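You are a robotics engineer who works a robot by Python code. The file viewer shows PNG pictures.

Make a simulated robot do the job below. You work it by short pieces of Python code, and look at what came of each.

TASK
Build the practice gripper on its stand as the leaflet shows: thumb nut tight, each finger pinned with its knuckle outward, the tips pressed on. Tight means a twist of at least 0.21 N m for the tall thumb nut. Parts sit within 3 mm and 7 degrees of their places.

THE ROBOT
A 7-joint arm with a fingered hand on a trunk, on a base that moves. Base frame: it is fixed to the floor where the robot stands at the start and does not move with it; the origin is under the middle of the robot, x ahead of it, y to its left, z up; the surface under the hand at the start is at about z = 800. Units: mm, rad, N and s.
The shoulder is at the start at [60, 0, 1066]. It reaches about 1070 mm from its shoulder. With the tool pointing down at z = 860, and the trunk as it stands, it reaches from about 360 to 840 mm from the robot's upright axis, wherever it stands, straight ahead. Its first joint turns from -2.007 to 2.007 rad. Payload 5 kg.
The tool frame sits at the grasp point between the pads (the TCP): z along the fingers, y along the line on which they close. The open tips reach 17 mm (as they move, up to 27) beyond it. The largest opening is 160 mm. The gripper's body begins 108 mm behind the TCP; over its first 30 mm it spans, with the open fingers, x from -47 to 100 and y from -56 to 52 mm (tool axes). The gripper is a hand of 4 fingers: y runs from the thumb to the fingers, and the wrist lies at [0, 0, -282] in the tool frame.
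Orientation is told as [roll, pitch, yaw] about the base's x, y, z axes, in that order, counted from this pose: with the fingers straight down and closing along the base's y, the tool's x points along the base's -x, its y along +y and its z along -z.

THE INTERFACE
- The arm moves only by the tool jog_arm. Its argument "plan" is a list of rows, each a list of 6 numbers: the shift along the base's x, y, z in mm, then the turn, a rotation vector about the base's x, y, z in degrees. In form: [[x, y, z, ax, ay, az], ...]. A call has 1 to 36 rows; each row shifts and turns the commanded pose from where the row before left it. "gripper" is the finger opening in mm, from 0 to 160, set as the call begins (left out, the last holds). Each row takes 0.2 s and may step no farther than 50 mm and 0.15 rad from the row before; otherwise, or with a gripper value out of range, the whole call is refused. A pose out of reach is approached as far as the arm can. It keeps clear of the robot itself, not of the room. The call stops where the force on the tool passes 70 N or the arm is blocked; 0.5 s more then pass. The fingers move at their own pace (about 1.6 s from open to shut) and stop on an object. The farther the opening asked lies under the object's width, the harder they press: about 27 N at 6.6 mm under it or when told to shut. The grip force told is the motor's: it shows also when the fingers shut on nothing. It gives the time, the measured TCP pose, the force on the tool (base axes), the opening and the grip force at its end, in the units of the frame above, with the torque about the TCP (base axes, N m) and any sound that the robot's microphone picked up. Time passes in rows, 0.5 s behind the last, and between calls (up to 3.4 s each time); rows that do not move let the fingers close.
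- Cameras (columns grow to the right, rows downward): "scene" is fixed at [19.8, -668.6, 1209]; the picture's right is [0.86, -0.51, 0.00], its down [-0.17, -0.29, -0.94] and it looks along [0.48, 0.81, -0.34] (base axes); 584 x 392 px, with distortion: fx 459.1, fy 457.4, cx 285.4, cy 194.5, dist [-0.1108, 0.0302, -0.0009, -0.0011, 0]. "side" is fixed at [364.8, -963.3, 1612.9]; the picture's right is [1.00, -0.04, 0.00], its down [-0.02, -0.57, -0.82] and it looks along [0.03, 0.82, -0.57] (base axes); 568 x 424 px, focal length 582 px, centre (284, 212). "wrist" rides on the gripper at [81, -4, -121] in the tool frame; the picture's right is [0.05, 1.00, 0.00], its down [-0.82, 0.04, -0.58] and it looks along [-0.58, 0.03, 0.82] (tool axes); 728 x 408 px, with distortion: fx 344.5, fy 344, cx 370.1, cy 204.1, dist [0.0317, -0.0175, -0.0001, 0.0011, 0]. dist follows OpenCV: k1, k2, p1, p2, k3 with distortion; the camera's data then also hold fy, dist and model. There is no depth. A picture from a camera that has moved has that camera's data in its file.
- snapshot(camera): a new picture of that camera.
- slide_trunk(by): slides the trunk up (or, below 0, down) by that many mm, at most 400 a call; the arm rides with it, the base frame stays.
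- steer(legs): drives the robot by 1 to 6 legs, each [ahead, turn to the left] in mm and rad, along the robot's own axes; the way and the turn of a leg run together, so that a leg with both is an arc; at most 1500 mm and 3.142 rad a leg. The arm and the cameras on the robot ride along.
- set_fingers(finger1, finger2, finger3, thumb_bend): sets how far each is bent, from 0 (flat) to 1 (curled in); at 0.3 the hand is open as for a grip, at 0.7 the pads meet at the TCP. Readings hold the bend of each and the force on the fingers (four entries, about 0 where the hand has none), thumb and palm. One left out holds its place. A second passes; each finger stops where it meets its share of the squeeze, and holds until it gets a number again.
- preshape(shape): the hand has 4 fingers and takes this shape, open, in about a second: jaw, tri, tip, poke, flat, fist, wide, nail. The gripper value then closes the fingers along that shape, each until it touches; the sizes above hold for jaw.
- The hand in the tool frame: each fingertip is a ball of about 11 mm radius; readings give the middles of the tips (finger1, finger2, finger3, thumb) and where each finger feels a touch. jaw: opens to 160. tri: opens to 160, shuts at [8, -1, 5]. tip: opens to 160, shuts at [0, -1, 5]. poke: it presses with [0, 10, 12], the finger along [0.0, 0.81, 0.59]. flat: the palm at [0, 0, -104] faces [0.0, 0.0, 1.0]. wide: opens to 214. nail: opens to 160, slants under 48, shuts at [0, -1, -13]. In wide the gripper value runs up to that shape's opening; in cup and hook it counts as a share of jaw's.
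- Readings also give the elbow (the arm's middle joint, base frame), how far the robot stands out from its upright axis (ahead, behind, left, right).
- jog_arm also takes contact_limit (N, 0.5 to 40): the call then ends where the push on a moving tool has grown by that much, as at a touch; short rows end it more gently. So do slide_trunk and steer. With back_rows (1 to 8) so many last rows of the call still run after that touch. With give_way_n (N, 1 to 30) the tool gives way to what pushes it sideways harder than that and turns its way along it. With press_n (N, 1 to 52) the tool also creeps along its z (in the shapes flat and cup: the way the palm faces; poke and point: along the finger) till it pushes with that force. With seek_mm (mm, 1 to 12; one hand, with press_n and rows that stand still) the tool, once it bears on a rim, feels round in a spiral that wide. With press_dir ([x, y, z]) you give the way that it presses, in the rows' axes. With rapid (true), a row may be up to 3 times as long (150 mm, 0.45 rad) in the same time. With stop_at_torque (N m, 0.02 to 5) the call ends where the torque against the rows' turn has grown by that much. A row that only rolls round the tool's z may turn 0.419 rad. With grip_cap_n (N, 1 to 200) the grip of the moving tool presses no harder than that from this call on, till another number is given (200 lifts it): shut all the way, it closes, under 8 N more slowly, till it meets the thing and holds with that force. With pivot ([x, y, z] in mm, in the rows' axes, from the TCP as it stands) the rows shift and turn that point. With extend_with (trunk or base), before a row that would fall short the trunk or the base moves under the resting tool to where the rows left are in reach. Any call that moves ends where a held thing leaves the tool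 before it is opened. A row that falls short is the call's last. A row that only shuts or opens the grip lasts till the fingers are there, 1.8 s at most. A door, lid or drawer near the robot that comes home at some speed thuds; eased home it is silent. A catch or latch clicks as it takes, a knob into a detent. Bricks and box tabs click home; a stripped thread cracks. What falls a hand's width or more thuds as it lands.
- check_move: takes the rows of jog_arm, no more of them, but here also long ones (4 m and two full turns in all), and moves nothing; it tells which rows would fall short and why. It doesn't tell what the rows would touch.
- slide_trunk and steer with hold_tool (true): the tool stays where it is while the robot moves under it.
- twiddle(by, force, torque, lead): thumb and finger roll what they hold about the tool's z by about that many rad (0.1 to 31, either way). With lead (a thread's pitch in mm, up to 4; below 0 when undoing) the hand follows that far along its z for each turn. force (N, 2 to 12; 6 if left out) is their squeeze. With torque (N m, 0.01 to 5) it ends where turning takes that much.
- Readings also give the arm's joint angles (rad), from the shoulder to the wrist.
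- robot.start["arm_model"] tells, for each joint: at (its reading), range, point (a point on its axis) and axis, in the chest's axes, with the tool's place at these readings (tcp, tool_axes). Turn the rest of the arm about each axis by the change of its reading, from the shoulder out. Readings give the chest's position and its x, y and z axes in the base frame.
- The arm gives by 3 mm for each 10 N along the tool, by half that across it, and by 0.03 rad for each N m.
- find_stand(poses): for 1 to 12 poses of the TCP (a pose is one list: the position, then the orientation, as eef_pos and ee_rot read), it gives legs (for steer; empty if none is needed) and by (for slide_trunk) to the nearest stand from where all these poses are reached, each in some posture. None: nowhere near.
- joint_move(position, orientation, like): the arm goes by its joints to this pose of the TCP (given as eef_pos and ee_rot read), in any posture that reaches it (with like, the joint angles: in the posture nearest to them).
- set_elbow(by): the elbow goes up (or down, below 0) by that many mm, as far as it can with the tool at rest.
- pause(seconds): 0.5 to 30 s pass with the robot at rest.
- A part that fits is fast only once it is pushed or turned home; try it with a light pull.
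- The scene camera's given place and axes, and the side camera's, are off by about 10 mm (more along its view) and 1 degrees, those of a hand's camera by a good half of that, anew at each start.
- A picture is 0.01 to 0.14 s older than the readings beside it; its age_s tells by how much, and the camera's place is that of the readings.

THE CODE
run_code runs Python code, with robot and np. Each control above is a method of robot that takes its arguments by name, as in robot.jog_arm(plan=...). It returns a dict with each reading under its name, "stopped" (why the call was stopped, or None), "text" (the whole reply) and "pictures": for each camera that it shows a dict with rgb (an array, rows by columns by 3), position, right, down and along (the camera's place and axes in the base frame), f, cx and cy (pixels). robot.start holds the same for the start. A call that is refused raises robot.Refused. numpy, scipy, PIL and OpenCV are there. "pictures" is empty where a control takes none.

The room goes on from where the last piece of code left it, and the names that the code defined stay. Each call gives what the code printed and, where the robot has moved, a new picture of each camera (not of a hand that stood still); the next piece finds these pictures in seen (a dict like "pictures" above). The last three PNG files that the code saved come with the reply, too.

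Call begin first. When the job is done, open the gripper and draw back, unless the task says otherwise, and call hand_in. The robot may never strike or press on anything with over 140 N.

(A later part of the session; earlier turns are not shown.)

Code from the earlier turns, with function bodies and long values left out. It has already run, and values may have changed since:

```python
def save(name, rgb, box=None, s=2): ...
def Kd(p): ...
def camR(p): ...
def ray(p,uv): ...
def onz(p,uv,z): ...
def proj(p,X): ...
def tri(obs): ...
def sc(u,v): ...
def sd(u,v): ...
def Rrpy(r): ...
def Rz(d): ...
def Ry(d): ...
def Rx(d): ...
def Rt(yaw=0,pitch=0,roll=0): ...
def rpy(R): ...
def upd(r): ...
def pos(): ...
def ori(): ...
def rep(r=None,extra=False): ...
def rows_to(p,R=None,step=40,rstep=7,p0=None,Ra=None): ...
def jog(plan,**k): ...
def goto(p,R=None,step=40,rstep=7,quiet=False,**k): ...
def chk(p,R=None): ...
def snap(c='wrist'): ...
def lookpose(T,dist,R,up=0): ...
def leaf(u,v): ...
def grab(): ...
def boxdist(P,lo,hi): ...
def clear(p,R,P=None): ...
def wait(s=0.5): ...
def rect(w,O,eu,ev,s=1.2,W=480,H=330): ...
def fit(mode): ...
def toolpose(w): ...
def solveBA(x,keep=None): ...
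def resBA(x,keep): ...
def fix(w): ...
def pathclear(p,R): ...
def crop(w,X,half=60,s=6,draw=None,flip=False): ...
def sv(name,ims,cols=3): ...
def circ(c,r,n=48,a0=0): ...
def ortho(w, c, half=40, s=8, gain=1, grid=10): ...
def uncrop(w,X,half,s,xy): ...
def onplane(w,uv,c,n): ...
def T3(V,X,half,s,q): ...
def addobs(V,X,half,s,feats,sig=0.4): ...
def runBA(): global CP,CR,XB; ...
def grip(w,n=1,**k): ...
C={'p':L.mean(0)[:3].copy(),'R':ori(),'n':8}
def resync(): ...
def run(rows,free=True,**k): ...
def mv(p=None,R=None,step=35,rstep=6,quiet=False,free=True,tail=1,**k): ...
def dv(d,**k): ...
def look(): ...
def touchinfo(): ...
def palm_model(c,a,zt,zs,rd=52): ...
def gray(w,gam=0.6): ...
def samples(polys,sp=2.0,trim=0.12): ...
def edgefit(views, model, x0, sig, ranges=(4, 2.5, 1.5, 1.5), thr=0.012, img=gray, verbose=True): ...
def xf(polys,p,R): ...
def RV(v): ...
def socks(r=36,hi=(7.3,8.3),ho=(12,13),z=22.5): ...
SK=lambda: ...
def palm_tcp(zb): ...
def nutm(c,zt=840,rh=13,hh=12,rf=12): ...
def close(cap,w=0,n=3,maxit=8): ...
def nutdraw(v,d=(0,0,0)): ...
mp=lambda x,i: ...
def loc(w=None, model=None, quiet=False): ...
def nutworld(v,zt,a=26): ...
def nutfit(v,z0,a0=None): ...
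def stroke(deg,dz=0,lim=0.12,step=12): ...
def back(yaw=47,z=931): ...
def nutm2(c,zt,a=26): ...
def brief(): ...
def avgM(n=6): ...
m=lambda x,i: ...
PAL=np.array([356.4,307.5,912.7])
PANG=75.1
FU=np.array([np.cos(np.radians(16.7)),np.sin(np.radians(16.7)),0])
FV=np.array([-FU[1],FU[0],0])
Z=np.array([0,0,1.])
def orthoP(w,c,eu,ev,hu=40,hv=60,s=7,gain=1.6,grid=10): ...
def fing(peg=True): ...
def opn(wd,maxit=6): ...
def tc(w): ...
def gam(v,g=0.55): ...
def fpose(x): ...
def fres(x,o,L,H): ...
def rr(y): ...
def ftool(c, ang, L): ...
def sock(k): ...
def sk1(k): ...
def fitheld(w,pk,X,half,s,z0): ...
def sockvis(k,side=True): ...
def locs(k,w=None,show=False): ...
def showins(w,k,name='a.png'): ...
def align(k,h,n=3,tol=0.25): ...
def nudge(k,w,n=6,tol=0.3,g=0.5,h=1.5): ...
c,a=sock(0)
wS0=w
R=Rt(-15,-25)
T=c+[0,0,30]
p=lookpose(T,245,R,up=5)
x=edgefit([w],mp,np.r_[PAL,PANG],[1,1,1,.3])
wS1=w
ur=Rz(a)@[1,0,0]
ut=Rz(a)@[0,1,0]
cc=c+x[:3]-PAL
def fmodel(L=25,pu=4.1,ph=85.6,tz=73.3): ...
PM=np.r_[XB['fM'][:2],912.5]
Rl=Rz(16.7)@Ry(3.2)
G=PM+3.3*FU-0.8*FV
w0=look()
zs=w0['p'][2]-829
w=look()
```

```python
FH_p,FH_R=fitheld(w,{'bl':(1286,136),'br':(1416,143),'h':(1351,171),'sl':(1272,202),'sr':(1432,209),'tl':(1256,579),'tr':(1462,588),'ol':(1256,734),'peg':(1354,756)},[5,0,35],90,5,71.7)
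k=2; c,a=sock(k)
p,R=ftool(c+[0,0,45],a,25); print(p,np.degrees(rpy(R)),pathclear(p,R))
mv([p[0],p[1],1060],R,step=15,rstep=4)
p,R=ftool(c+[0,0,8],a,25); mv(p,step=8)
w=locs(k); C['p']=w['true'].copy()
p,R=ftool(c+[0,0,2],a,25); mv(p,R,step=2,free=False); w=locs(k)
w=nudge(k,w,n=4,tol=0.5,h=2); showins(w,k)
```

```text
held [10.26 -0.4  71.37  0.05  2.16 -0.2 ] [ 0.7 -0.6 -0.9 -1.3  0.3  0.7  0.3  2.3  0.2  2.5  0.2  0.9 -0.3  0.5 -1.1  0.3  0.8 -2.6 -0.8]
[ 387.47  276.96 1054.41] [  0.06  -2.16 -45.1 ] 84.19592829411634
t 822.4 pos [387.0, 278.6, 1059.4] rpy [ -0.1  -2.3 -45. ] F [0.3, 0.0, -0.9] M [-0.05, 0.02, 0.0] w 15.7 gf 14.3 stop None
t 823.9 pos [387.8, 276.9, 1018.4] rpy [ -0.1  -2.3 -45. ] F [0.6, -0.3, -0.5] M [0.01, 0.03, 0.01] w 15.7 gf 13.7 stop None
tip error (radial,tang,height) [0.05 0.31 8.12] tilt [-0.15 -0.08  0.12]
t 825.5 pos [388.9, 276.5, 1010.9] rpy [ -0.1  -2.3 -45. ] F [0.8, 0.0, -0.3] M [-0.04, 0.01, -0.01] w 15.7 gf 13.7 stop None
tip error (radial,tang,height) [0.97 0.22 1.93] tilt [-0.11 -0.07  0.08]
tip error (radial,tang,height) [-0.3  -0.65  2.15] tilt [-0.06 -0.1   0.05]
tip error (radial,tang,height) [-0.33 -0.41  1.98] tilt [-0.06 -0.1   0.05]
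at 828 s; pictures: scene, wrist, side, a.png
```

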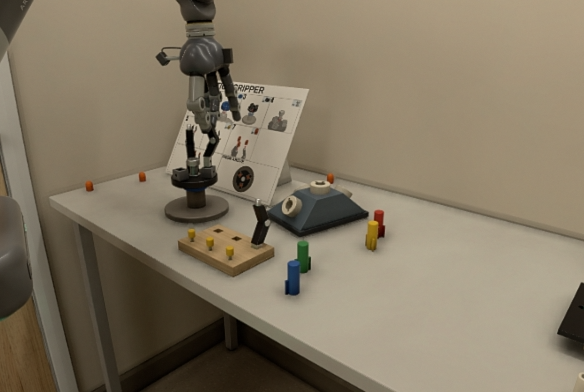

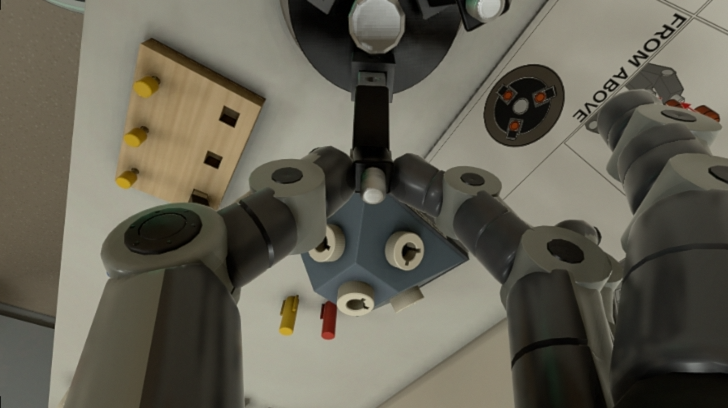

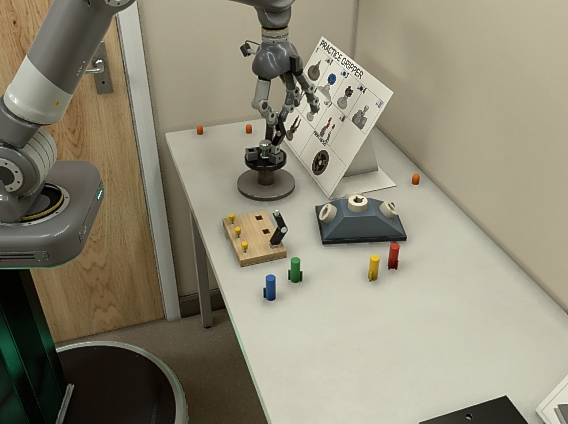

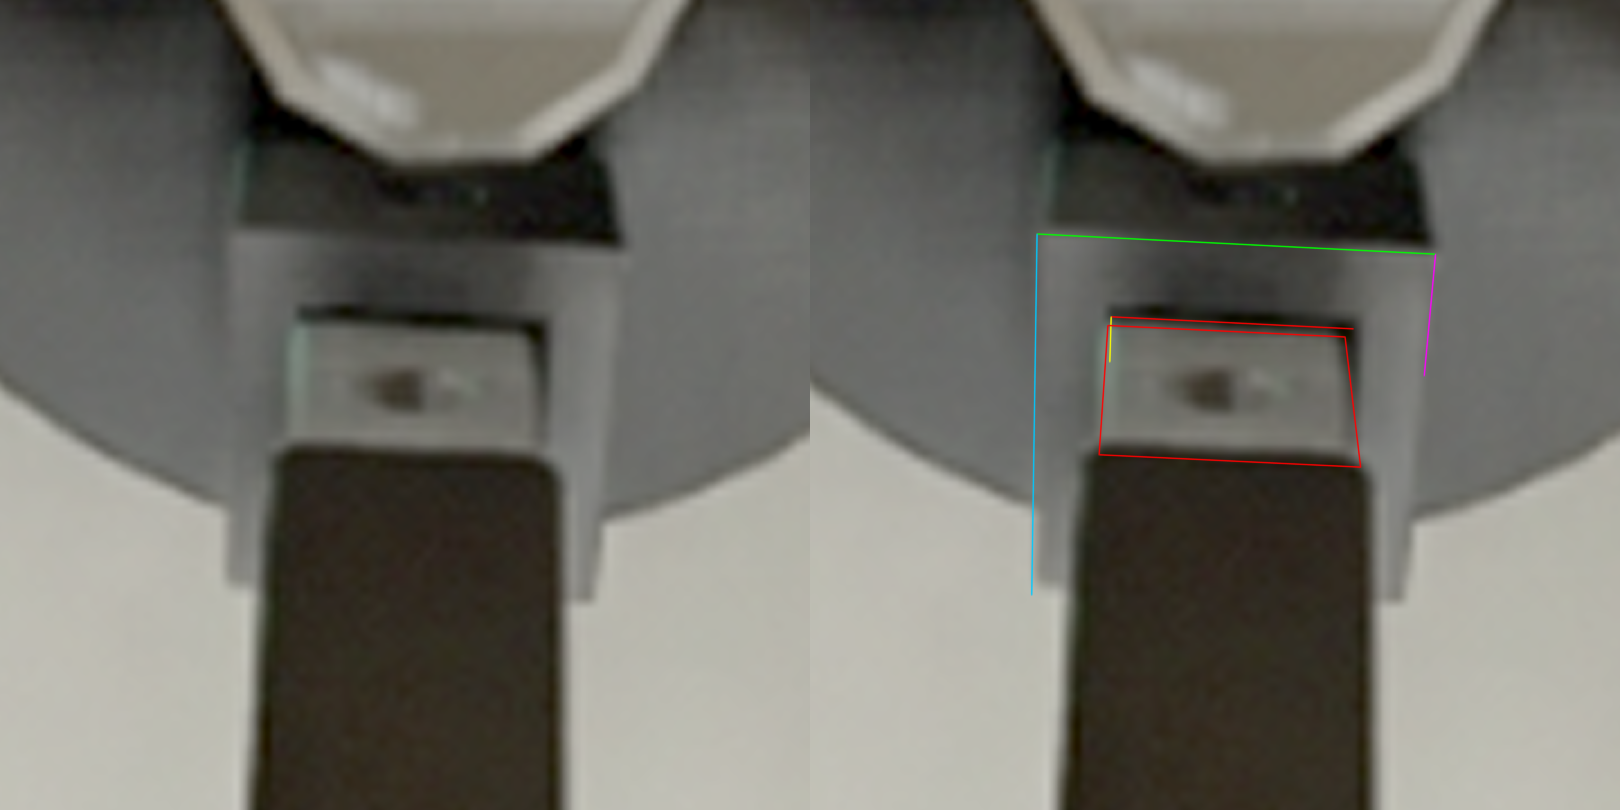

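```python
r=dv([0,0,-8],step=0.5,contact_limit=2.5,tail=0,free=False); w=locs(k)
if not r['stopped']:
    r=dv([0,0,-18],step=0.8,contact_limit=4,tail=0,free=False); w=locs(k)
touchinfo(); showins(w,k)
```

```text
t 831.7 pos [388.0, 275.9, 1003.8] rpy [ -0.1  -2.3 -45. ] F [-0.9, 0.6, -0.7] M [0.06, -0.02, -0.02] w 12.9 gf 14.1 stop None
tip error (radial,tang,height) [ 0.34 -0.77 -5.88] tilt [-0.08 -0.06  0.1 ]
t 837.6 pos [387.3, 278.6, 987.0] rpy [ -0.1  -2.3 -45. ] F [-0.4, -0.1, 1.8] M [0.03, -0.04, -0.01] w 11.3 gf 13.8 stop stopped in row 23: the force on the tool changed by as much as was asked; the commanded pose now lies on the row's line, as far along as the tool got
tip error (radial,tang,height) [ -0.19   0.73 -22.54] tilt [-0.05 -0.09  0.08]
['mean force: [-0.2, 0.47, 1.4]', 'width: 11.3', 'finger_force: 14.1', 'finger forces: [0.1, 11.3, 0.1, 0.1, 10.9, 0.0]', 'fingertips: [[30.6, 95.0, 4.1], [-0.2, 13.2, 4.9], [-30.6, 97.1, 3.1], [-0.8, -16.6, 3.0]]', 'touch: [-, [0.0, 7.7, 4.7], -, [0.7, -8.5, 2.7]]']
at 838 s; pictures: scene, wrist, side, a.png
```

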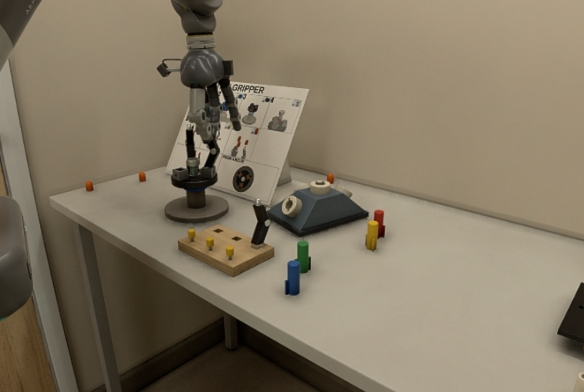

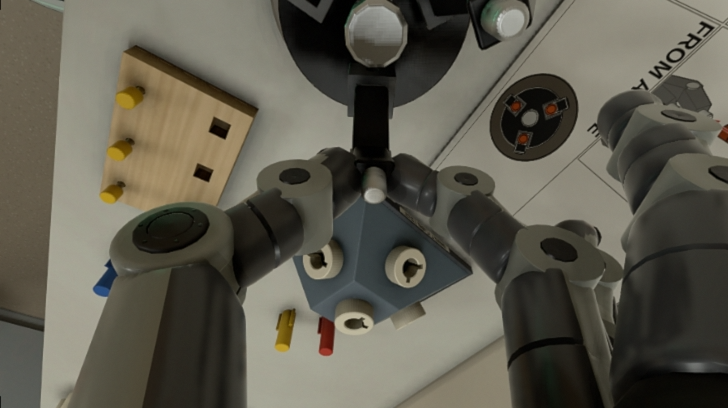

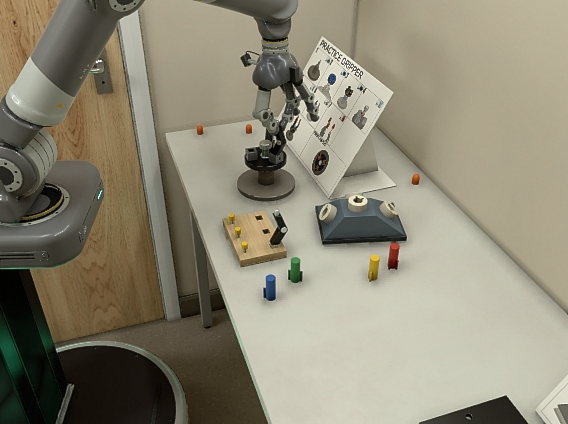

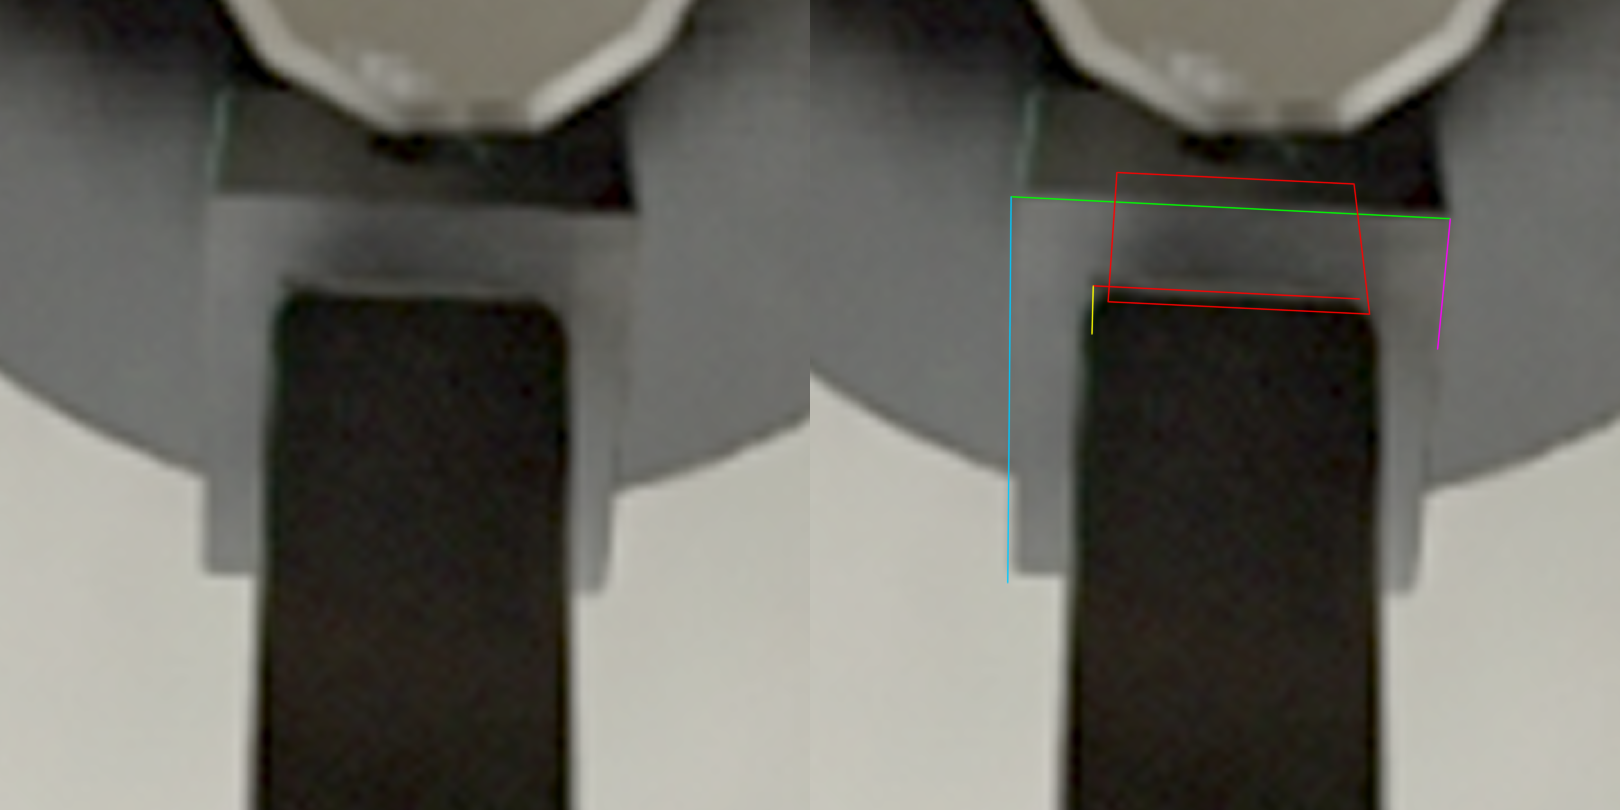

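```python
opn(32); dv([0,0,70],step=10)
mv([380,150,1060],Rt(-10),rstep=5); mv([380,38,1000],Rt(16.7),rstep=5)
opn(24)
PS=np.r_[XB['fS'][:2],912.5]; G=PS+3.3*FU-0.8*FV; G[2]=900.5
mv([G[0],G[1],945],step=15); mv([G[0],G[1],925],step=6); w=look()
sv('a.png',[crop(gam(w),PS-[0,0,40],100,4.2,draw=xf(fmodel(),np.r_[PS[:2],829]-7.5*FU,Rl))])
```

```text
t 840.1 pos [387.3, 278.5, 986.7] rpy [ -0.1  -2.3 -45. ] F [0.0, 0.7, 0.2] M [-0.02, -0.01, 0.05] w 31.6 gf 0.0 stop None
['mean force: [0.07, 0.21, 0.36]', 'width: 31.6', 'finger_force: 0.0', 'finger forces: [0.0, 0.0, 0.0, 0.1, 0.0, 0.0]', 'fingertips: [[30.5, 125.5, -15.3], [-0.3, 25.9, 6.0], [-29.7, 122.6, -12.5], [-0.3, -28.0, 4.3]]']
t 841.9 pos [389.4, 276.5, 1056.4] rpy [ -0.1  -2.3 -45. ] F [0.0, -0.3, 0.0] M [0.02, -0.01, 0.0] w 31.6 gf 0.1 stop None
t 844.1 pos [380.1, 149.9, 1060.1] rpy [  0.1  -0.1 -10.3] F [-0.6, -0.1, -0.7] M [-0.02, -0.02, 0.0] w 31.6 gf 0.1 stop None
t 845.8 pos [379.0, 38.5, 999.3] rpy [ 0.1  0.1 16.9] F [-0.3, -0.7, -0.1] M [-0.04, -0.03, 0.01] w 31.6 gf 0.1 stop None
t 847.2 pos [379.1, 38.3, 999.5] rpy [ 0.1  0.1 16.8] F [-0.1, 0.4, 0.0] M [0.03, 0.05, 0.02] w 23.3 gf 0.1 stop None
['mean force: [-0.07, 0.14, -0.05]', 'width: 23.3', 'finger_force: 0.1', 'finger forces: [0.0, 0.1, 0.1, 0.0, 0.0, 0.0]', 'fingertips: [[30.2, 124.6, -13.9], [-0.1, 22.0, 5.9], [-30.6, 125.0, -14.6], [-0.6, -25.1, 3.8]]']
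t 848.4 pos [382.0, 35.9, 946.7] rpy [ 0.1  0.2 16.8] F [-0.7, -0.4, 0.4] M [-0.02, 0.01, -0.01] w 23.2 gf 0.0 stop None
t 849.6 pos [381.3, 37.2, 923.4] rpy [ 0.1  0.2 16.8] F [0.0, -0.6, 0.2] M [0.0, 0.03, 0.03] w 23.2 gf 0.0 stop None
at 850 s; pictures: scene, wrist, side, a.png
```

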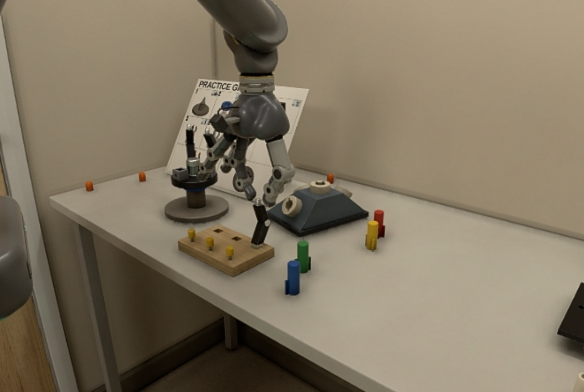

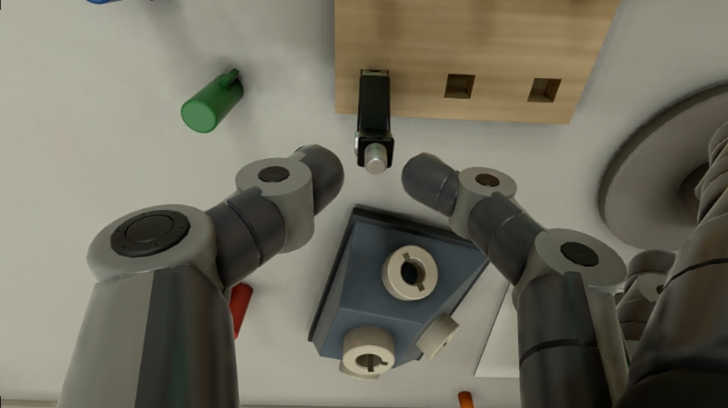

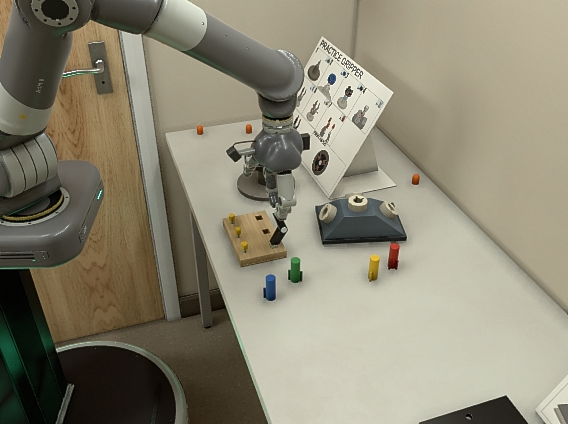

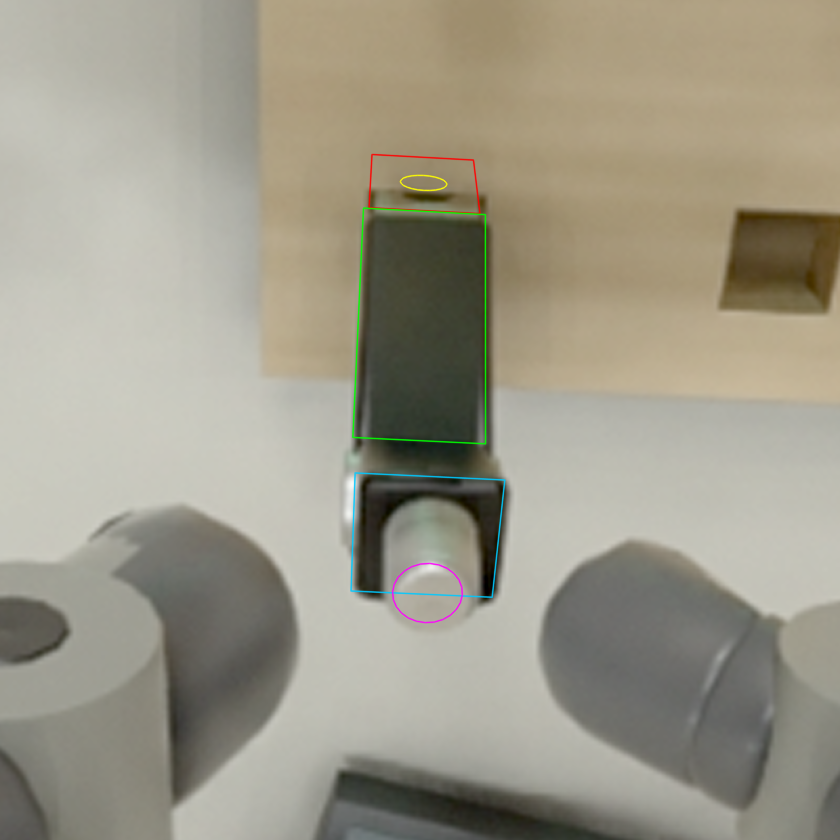

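```python
mv(G,step=3,contact_limit=2.5)
close(14)
w0=look(); zs=w0['p'][2]-829
r=dv([0,0,30],step=3,contact_limit=4); touchinfo()
dv([0,0,125],step=15)
mv([350,80,1060],Rt(-75),step=20,rstep=5); mv([320,130,1060],Rt(-165),step=20,rstep=5); touchinfo()
w=look(); print(zs)
sv('a.png',[crop(gam(tc(q)),[5,0,35],90,5) for q in (w0,w)],2)
```

```text
t 852.2 pos [380.0, 37.5, 900.5] rpy [ 0.1  0.1 16.8] F [0.4, 0.6, 0.0] M [0.02, 0.01, -0.02] w 23.2 gf 0.0 stop None
t 853.9 pos [380.0, 37.6, 900.5] rpy [ 0.1  0.1 16.8] F [0.0, 0.7, -0.5] M [0.01, 0.04, 0.01] w 13.2 gf 13.6 stop None
['mean force: [0.08, 0.39, 0.29]', 'width: 13.2', 'finger_force: 13.6', 'finger forces: [0.0, 12.6, 0.1, 0.0, 12.4, 0.1]', 'fingertips: [[29.8, 102.6, 0.8], [-0.2, 16.1, 5.7], [-29.5, 104.9, 0.1], [1.2, -18.2, 3.8]]', 'touch: [-, [-0.1, 8.0, 6.3], -, [0.2, -8.3, 4.1]]']
t 856.8 pos [380.9, 37.2, 930.1] rpy [ 0.1  0.1 16.8] F [0.4, 0.0, -0.3] M [-0.02, 0.03, 0.01] w 13.2 gf 14.1 stop None
['width: 13.2', 'finger_force: 14.1', 'finger forces: [0.0, 12.6, 0.0, 0.0, 12.7, 0.0]', 'fingertips: [[29.4, 97.6, 4.4], [-0.2, 16.1, 5.7], [-30.0, 98.8, 2.8], [1.2, -18.2, 3.8]]', 'touch: [-, [-0.1, 9.8, 5.9], -, [0.0, -8.9, 3.6]]']
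t 859.0 pos [381.5, 37.7, 1054.3] rpy [ 0.1  0.  16.8] F [-0.6, -0.8, -0.9] M [-0.01, -0.01, 0.0] w 13.2 gf 14.3 stop None
t 863.2 pos [351.0, 77.8, 1060.7] rpy [ -0.2   0.1 -75. ] F [-0.5, -0.3, -1.0] M [0.02, 0.02, -0.02] w 13.2 gf 14.1 stop None
t 867.7 pos [319.9, 131.0, 1061.3] rpy [  -0.1    0.3 -165.1] F [-0.5, -0.4, 0.1] M [-0.02, 0.01, -0.01] w 13.2 gf 14.1 stop None
['width: 13.2', 'finger_force: 14.1', 'finger forces: [0.0, 12.6, 0.1, 0.0, 12.5, 0.0]', 'fingertips: [[29.4, 97.6, 4.4], [-0.2, 16.1, 5.7], [-30.0, 98.8, 2.8], [1.2, -18.2, 3.8]]', 'touch: [-, [-0.3, 9.0, 5.8], -, [-0.1, -8.2, 4.6]]']
71.78701888331557
at 868 s; pictures: scene, wrist, side, a.png
```

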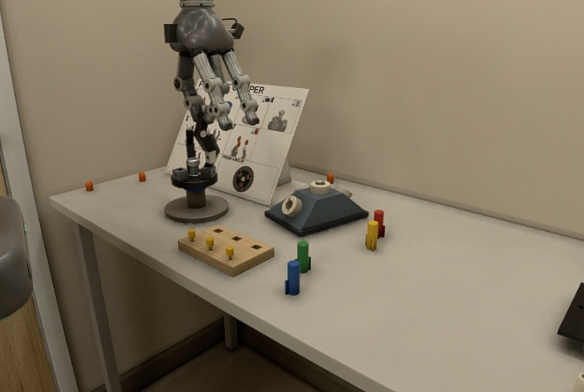

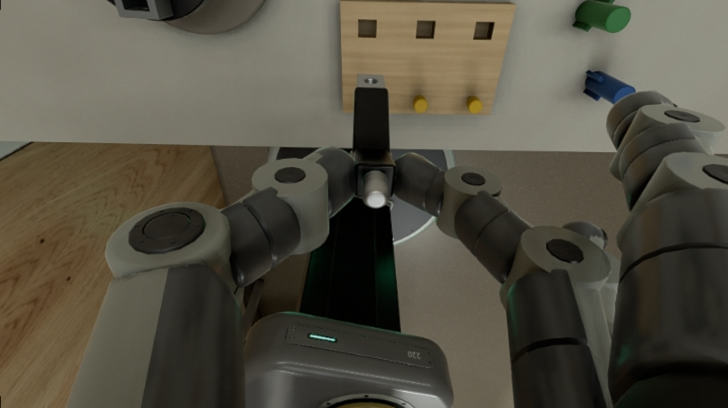

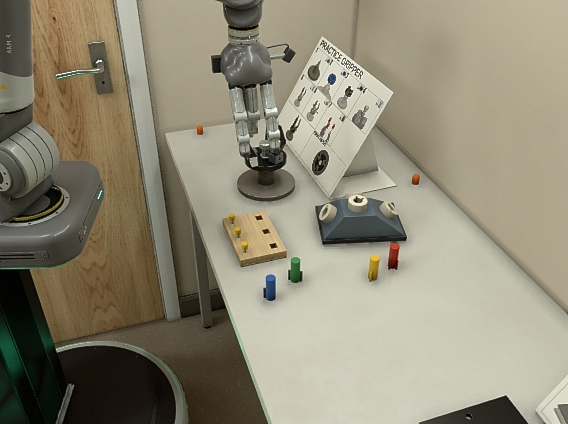

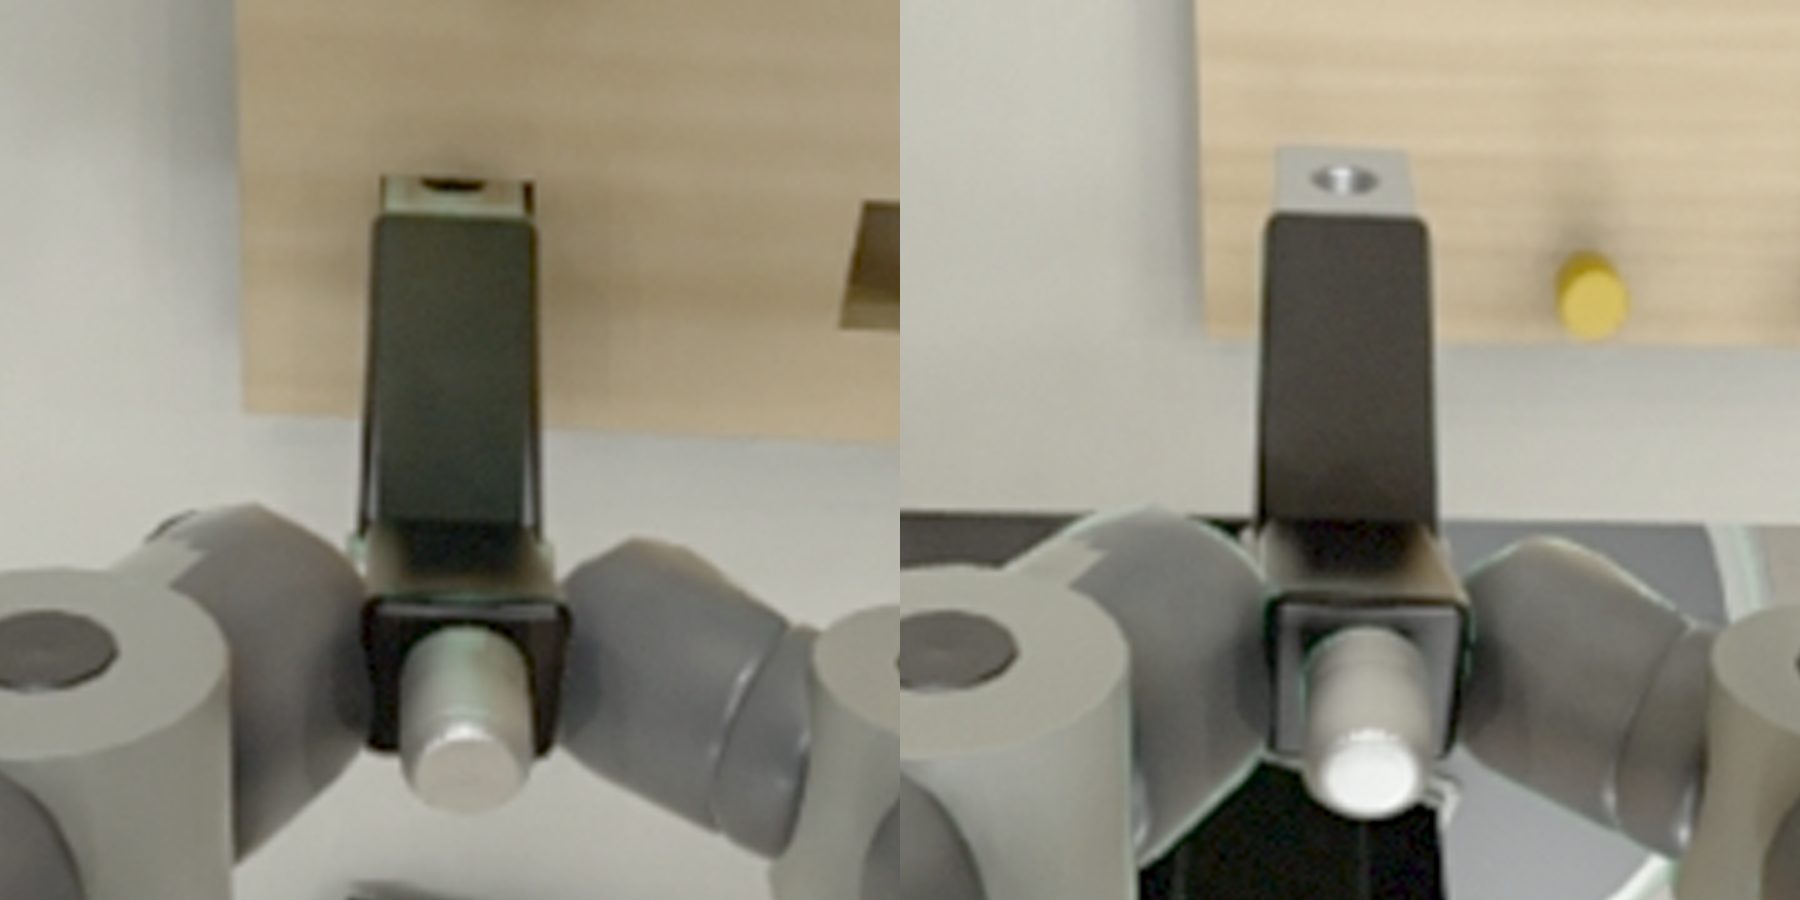

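```python
FH_p,FH_R=fitheld(w,{'bl':(1277,146),'br':(1407,152),'h':(1344,180),'sl':(1266,212),'sr':(1427,217),'tl':(1267,594),'tr':(1472,600),'ol':(1266,750),'or':(1456,756),'peg':(1369,774)},[5,0,35],90,5,71.6)
k=1; c,a=sock(k)
p,R=ftool(c+[0,0,45],a,25); print(p,np.degrees(rpy(R)),pathclear(p,R))
mv([285,240,1060],R,step=20,rstep=4); mv([p[0],p[1],1060],R,step=15,rstep=4)
p,R=ftool(c+[0,0,8],a,25); mv(p,step=8)
w=locs(k); C['p']=w['true'].copy()
p,R=ftool(c+[0,0,2],a,25); mv(p,R,step=2,free=False); w=locs(k)
w=nudge(k,w,n=4,tol=0.5,h=2); showins(w,k)
```

```text
held [ 9.21 -0.92 71.02  1.18  2.22 -0.37] [ 0.8 -0.8 -1.  -1.7  0.2  1.1  0.6  2.8 -0.   3.2  0.3  1.5 -0.2  1.3 -0.7 -0.1 -0.4 -0.7  0.7 -3.5 -1.5]
[ 315.27  297.01 1054.02] [   1.19   -2.22 -165.29] 211.01079399559714
t 870.0 pos [285.7, 241.5, 1061.5] rpy [   1.1   -1.8 -165.3] F [0.0, 0.2, -0.1] M [-0.01, 0.04, 0.0] w 13.2 gf 14.2 stop None
t 871.6 pos [316.2, 297.9, 1061.3] rpy [   1.3   -2.  -165.3] F [1.3, 1.1, -0.5] M [-0.02, 0.03, 0.01] w 13.2 gf 14.0 stop None
t 873.1 pos [316.3, 297.6, 1016.6] rpy [   1.2   -2.1 -165.4] F [-0.8, -0.1, -0.5] M [-0.01, 0.0, 0.0] w 13.2 gf 14.3 stop None
tip error (radial,tang,height) [-0.83  0.65  7.97] tilt [-0.04  0.16  0.06]
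t 874.6 pos [314.6, 297.2, 1011.6] rpy [   1.1   -2.1 -165.2] F [-0.3, 0.1, -0.7] M [-0.03, 0.04, 0.01] w 13.2 gf 13.8 stop None
tip error (radial,tang,height) [-0.53  0.23  2.3 ] tilt [-0.01  0.2   0.02]
tip error (radial,tang,height) [ 0.1  -0.47  2.06] tilt [-0.03  0.15  0.02]
at 876 s; pictures: scene, wrist, side, a.png
```

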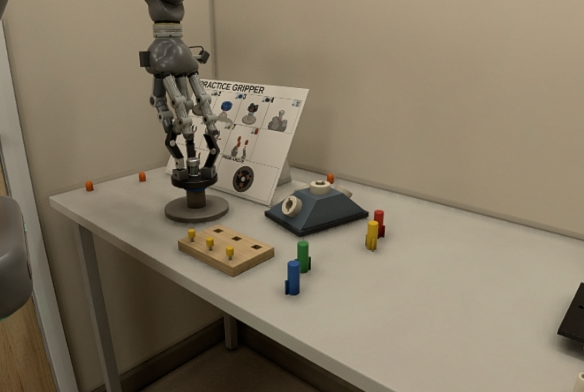

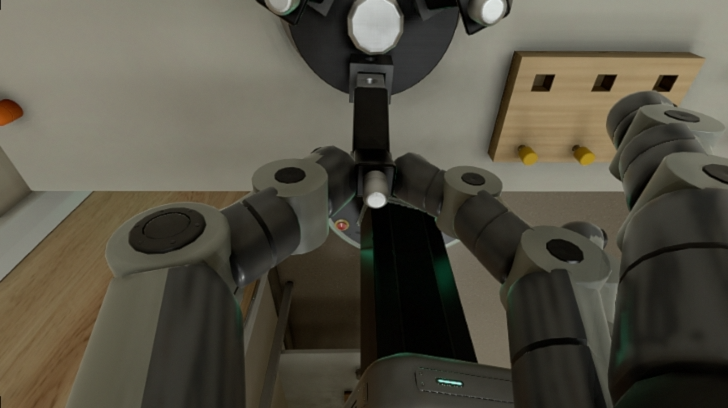

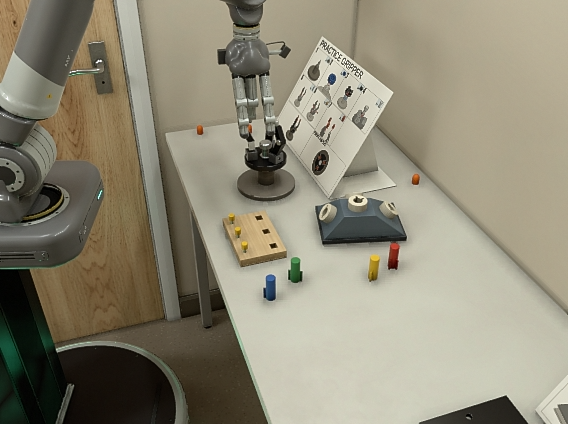

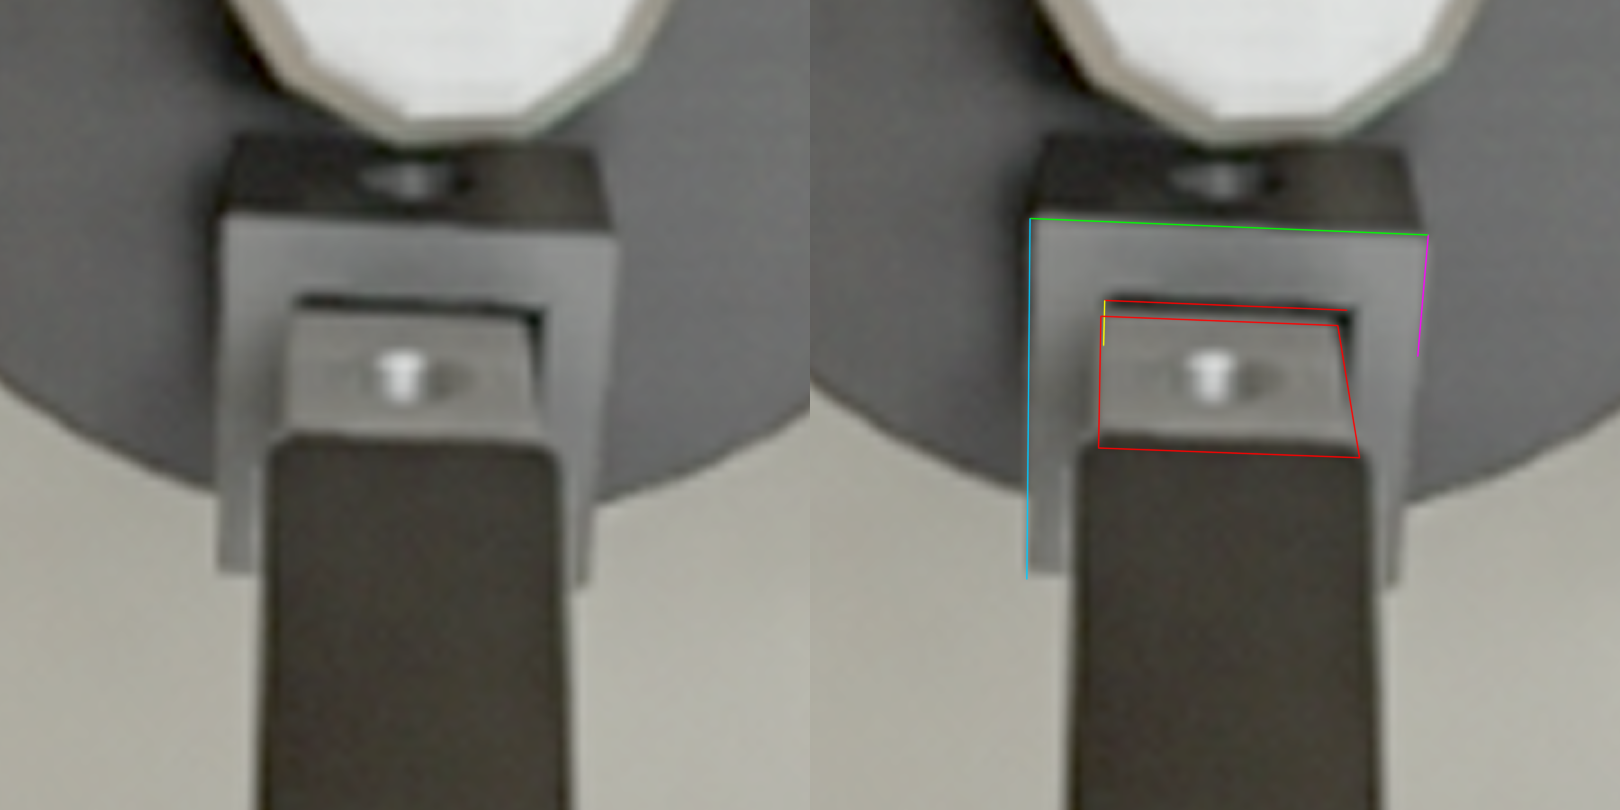

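```python
dv(Rz(a)@[0,0.2,0],free=False,quiet=True)
r=dv([0,0,-8],step=0.5,contact_limit=2.5,tail=0,free=False); w=locs(k)
if not r['stopped']:
    r=dv([0,0,-18],step=0.8,contact_limit=4,tail=0,free=False); w=locs(k)
touchinfo(); showins(w,k)
```

```text
t 879.7 pos [314.6, 297.6, 1007.0] rpy [   1.1   -2.1 -165.2] F [-0.8, -0.1, 0.3] M [-0.01, 0.01, -0.04] w 12.7 gf 14.1 stop stopped in row 13: the force on the tool changed by as much as was asked; the commanded pose now lies on the row's line, as far along as the tool got
tip error (radial,tang,height) [-0.01  0.82 -2.49] tilt [-0.02  0.22  0.01]
['mean force: [-0.08, 0.27, 0.77]', 'width: 12.7', 'finger_force: 14.5', 'finger forces: [0.0, 11.5, 0.0, 0.1, 11.6, 0.0]', 'fingertips: [[29.4, 97.6, 4.4], [0.0, 14.6, 4.7], [-30.0, 98.8, 2.8], [-0.3, -16.9, 2.4]]', 'touch: [-, [-0.3, 8.0, 5.0], -, [-0.4, -8.6, 2.8]]']
at 880 s; pictures: scene, wrist, side, a.png
```

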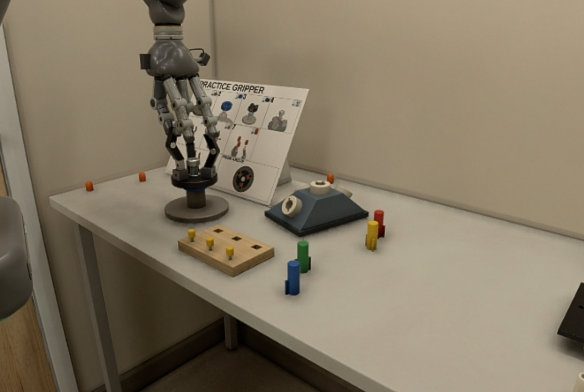

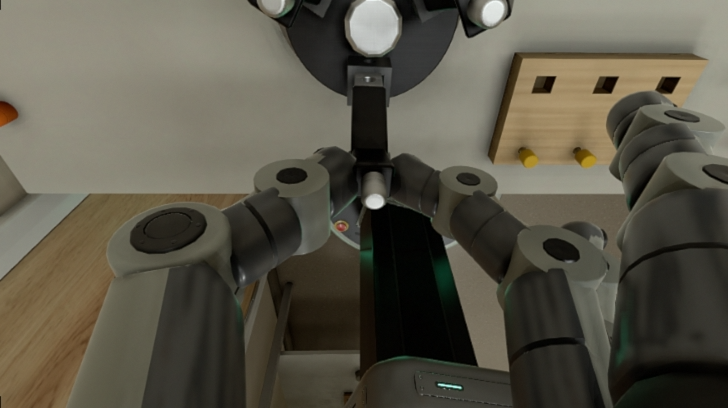

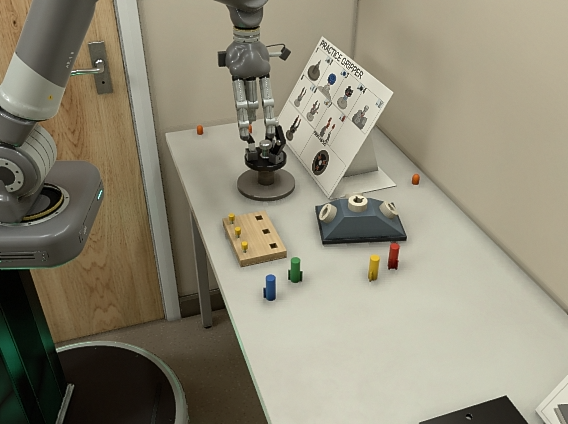

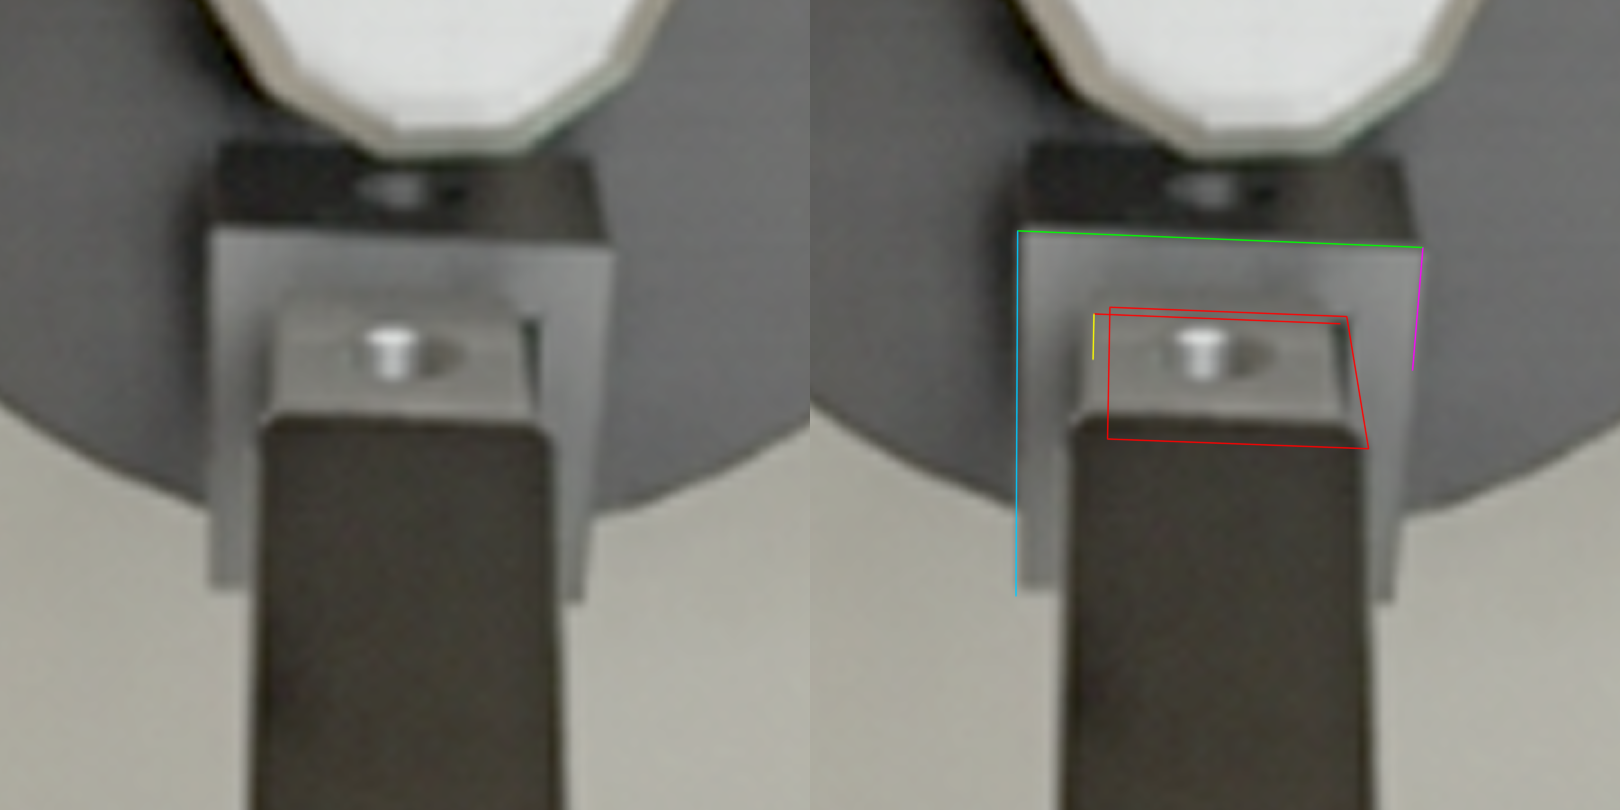

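```python
C['p']=w['true'].copy()
dv([0,0,6],step=2,free=False); w=locs(k)
sv('a.png',[crop(gam(tc(w)),[5,0,35],90,5),crop(gam(tc(w)),[15,0,90],30,15)],2)
```

```text
t 881.3 pos [315.5, 296.6, 1011.2] rpy [   1.    -2.1 -165.2] F [-0.2, 0.8, -0.7] M [-0.01, 0.0, 0.0] w 12.7 gf 13.8 stop None
tip error (radial,tang,height) [-0.5   0.32  2.87] tilt [-0.06  0.22 -0.01]
at 882 s; pictures: scene, wrist, side, a.png
```

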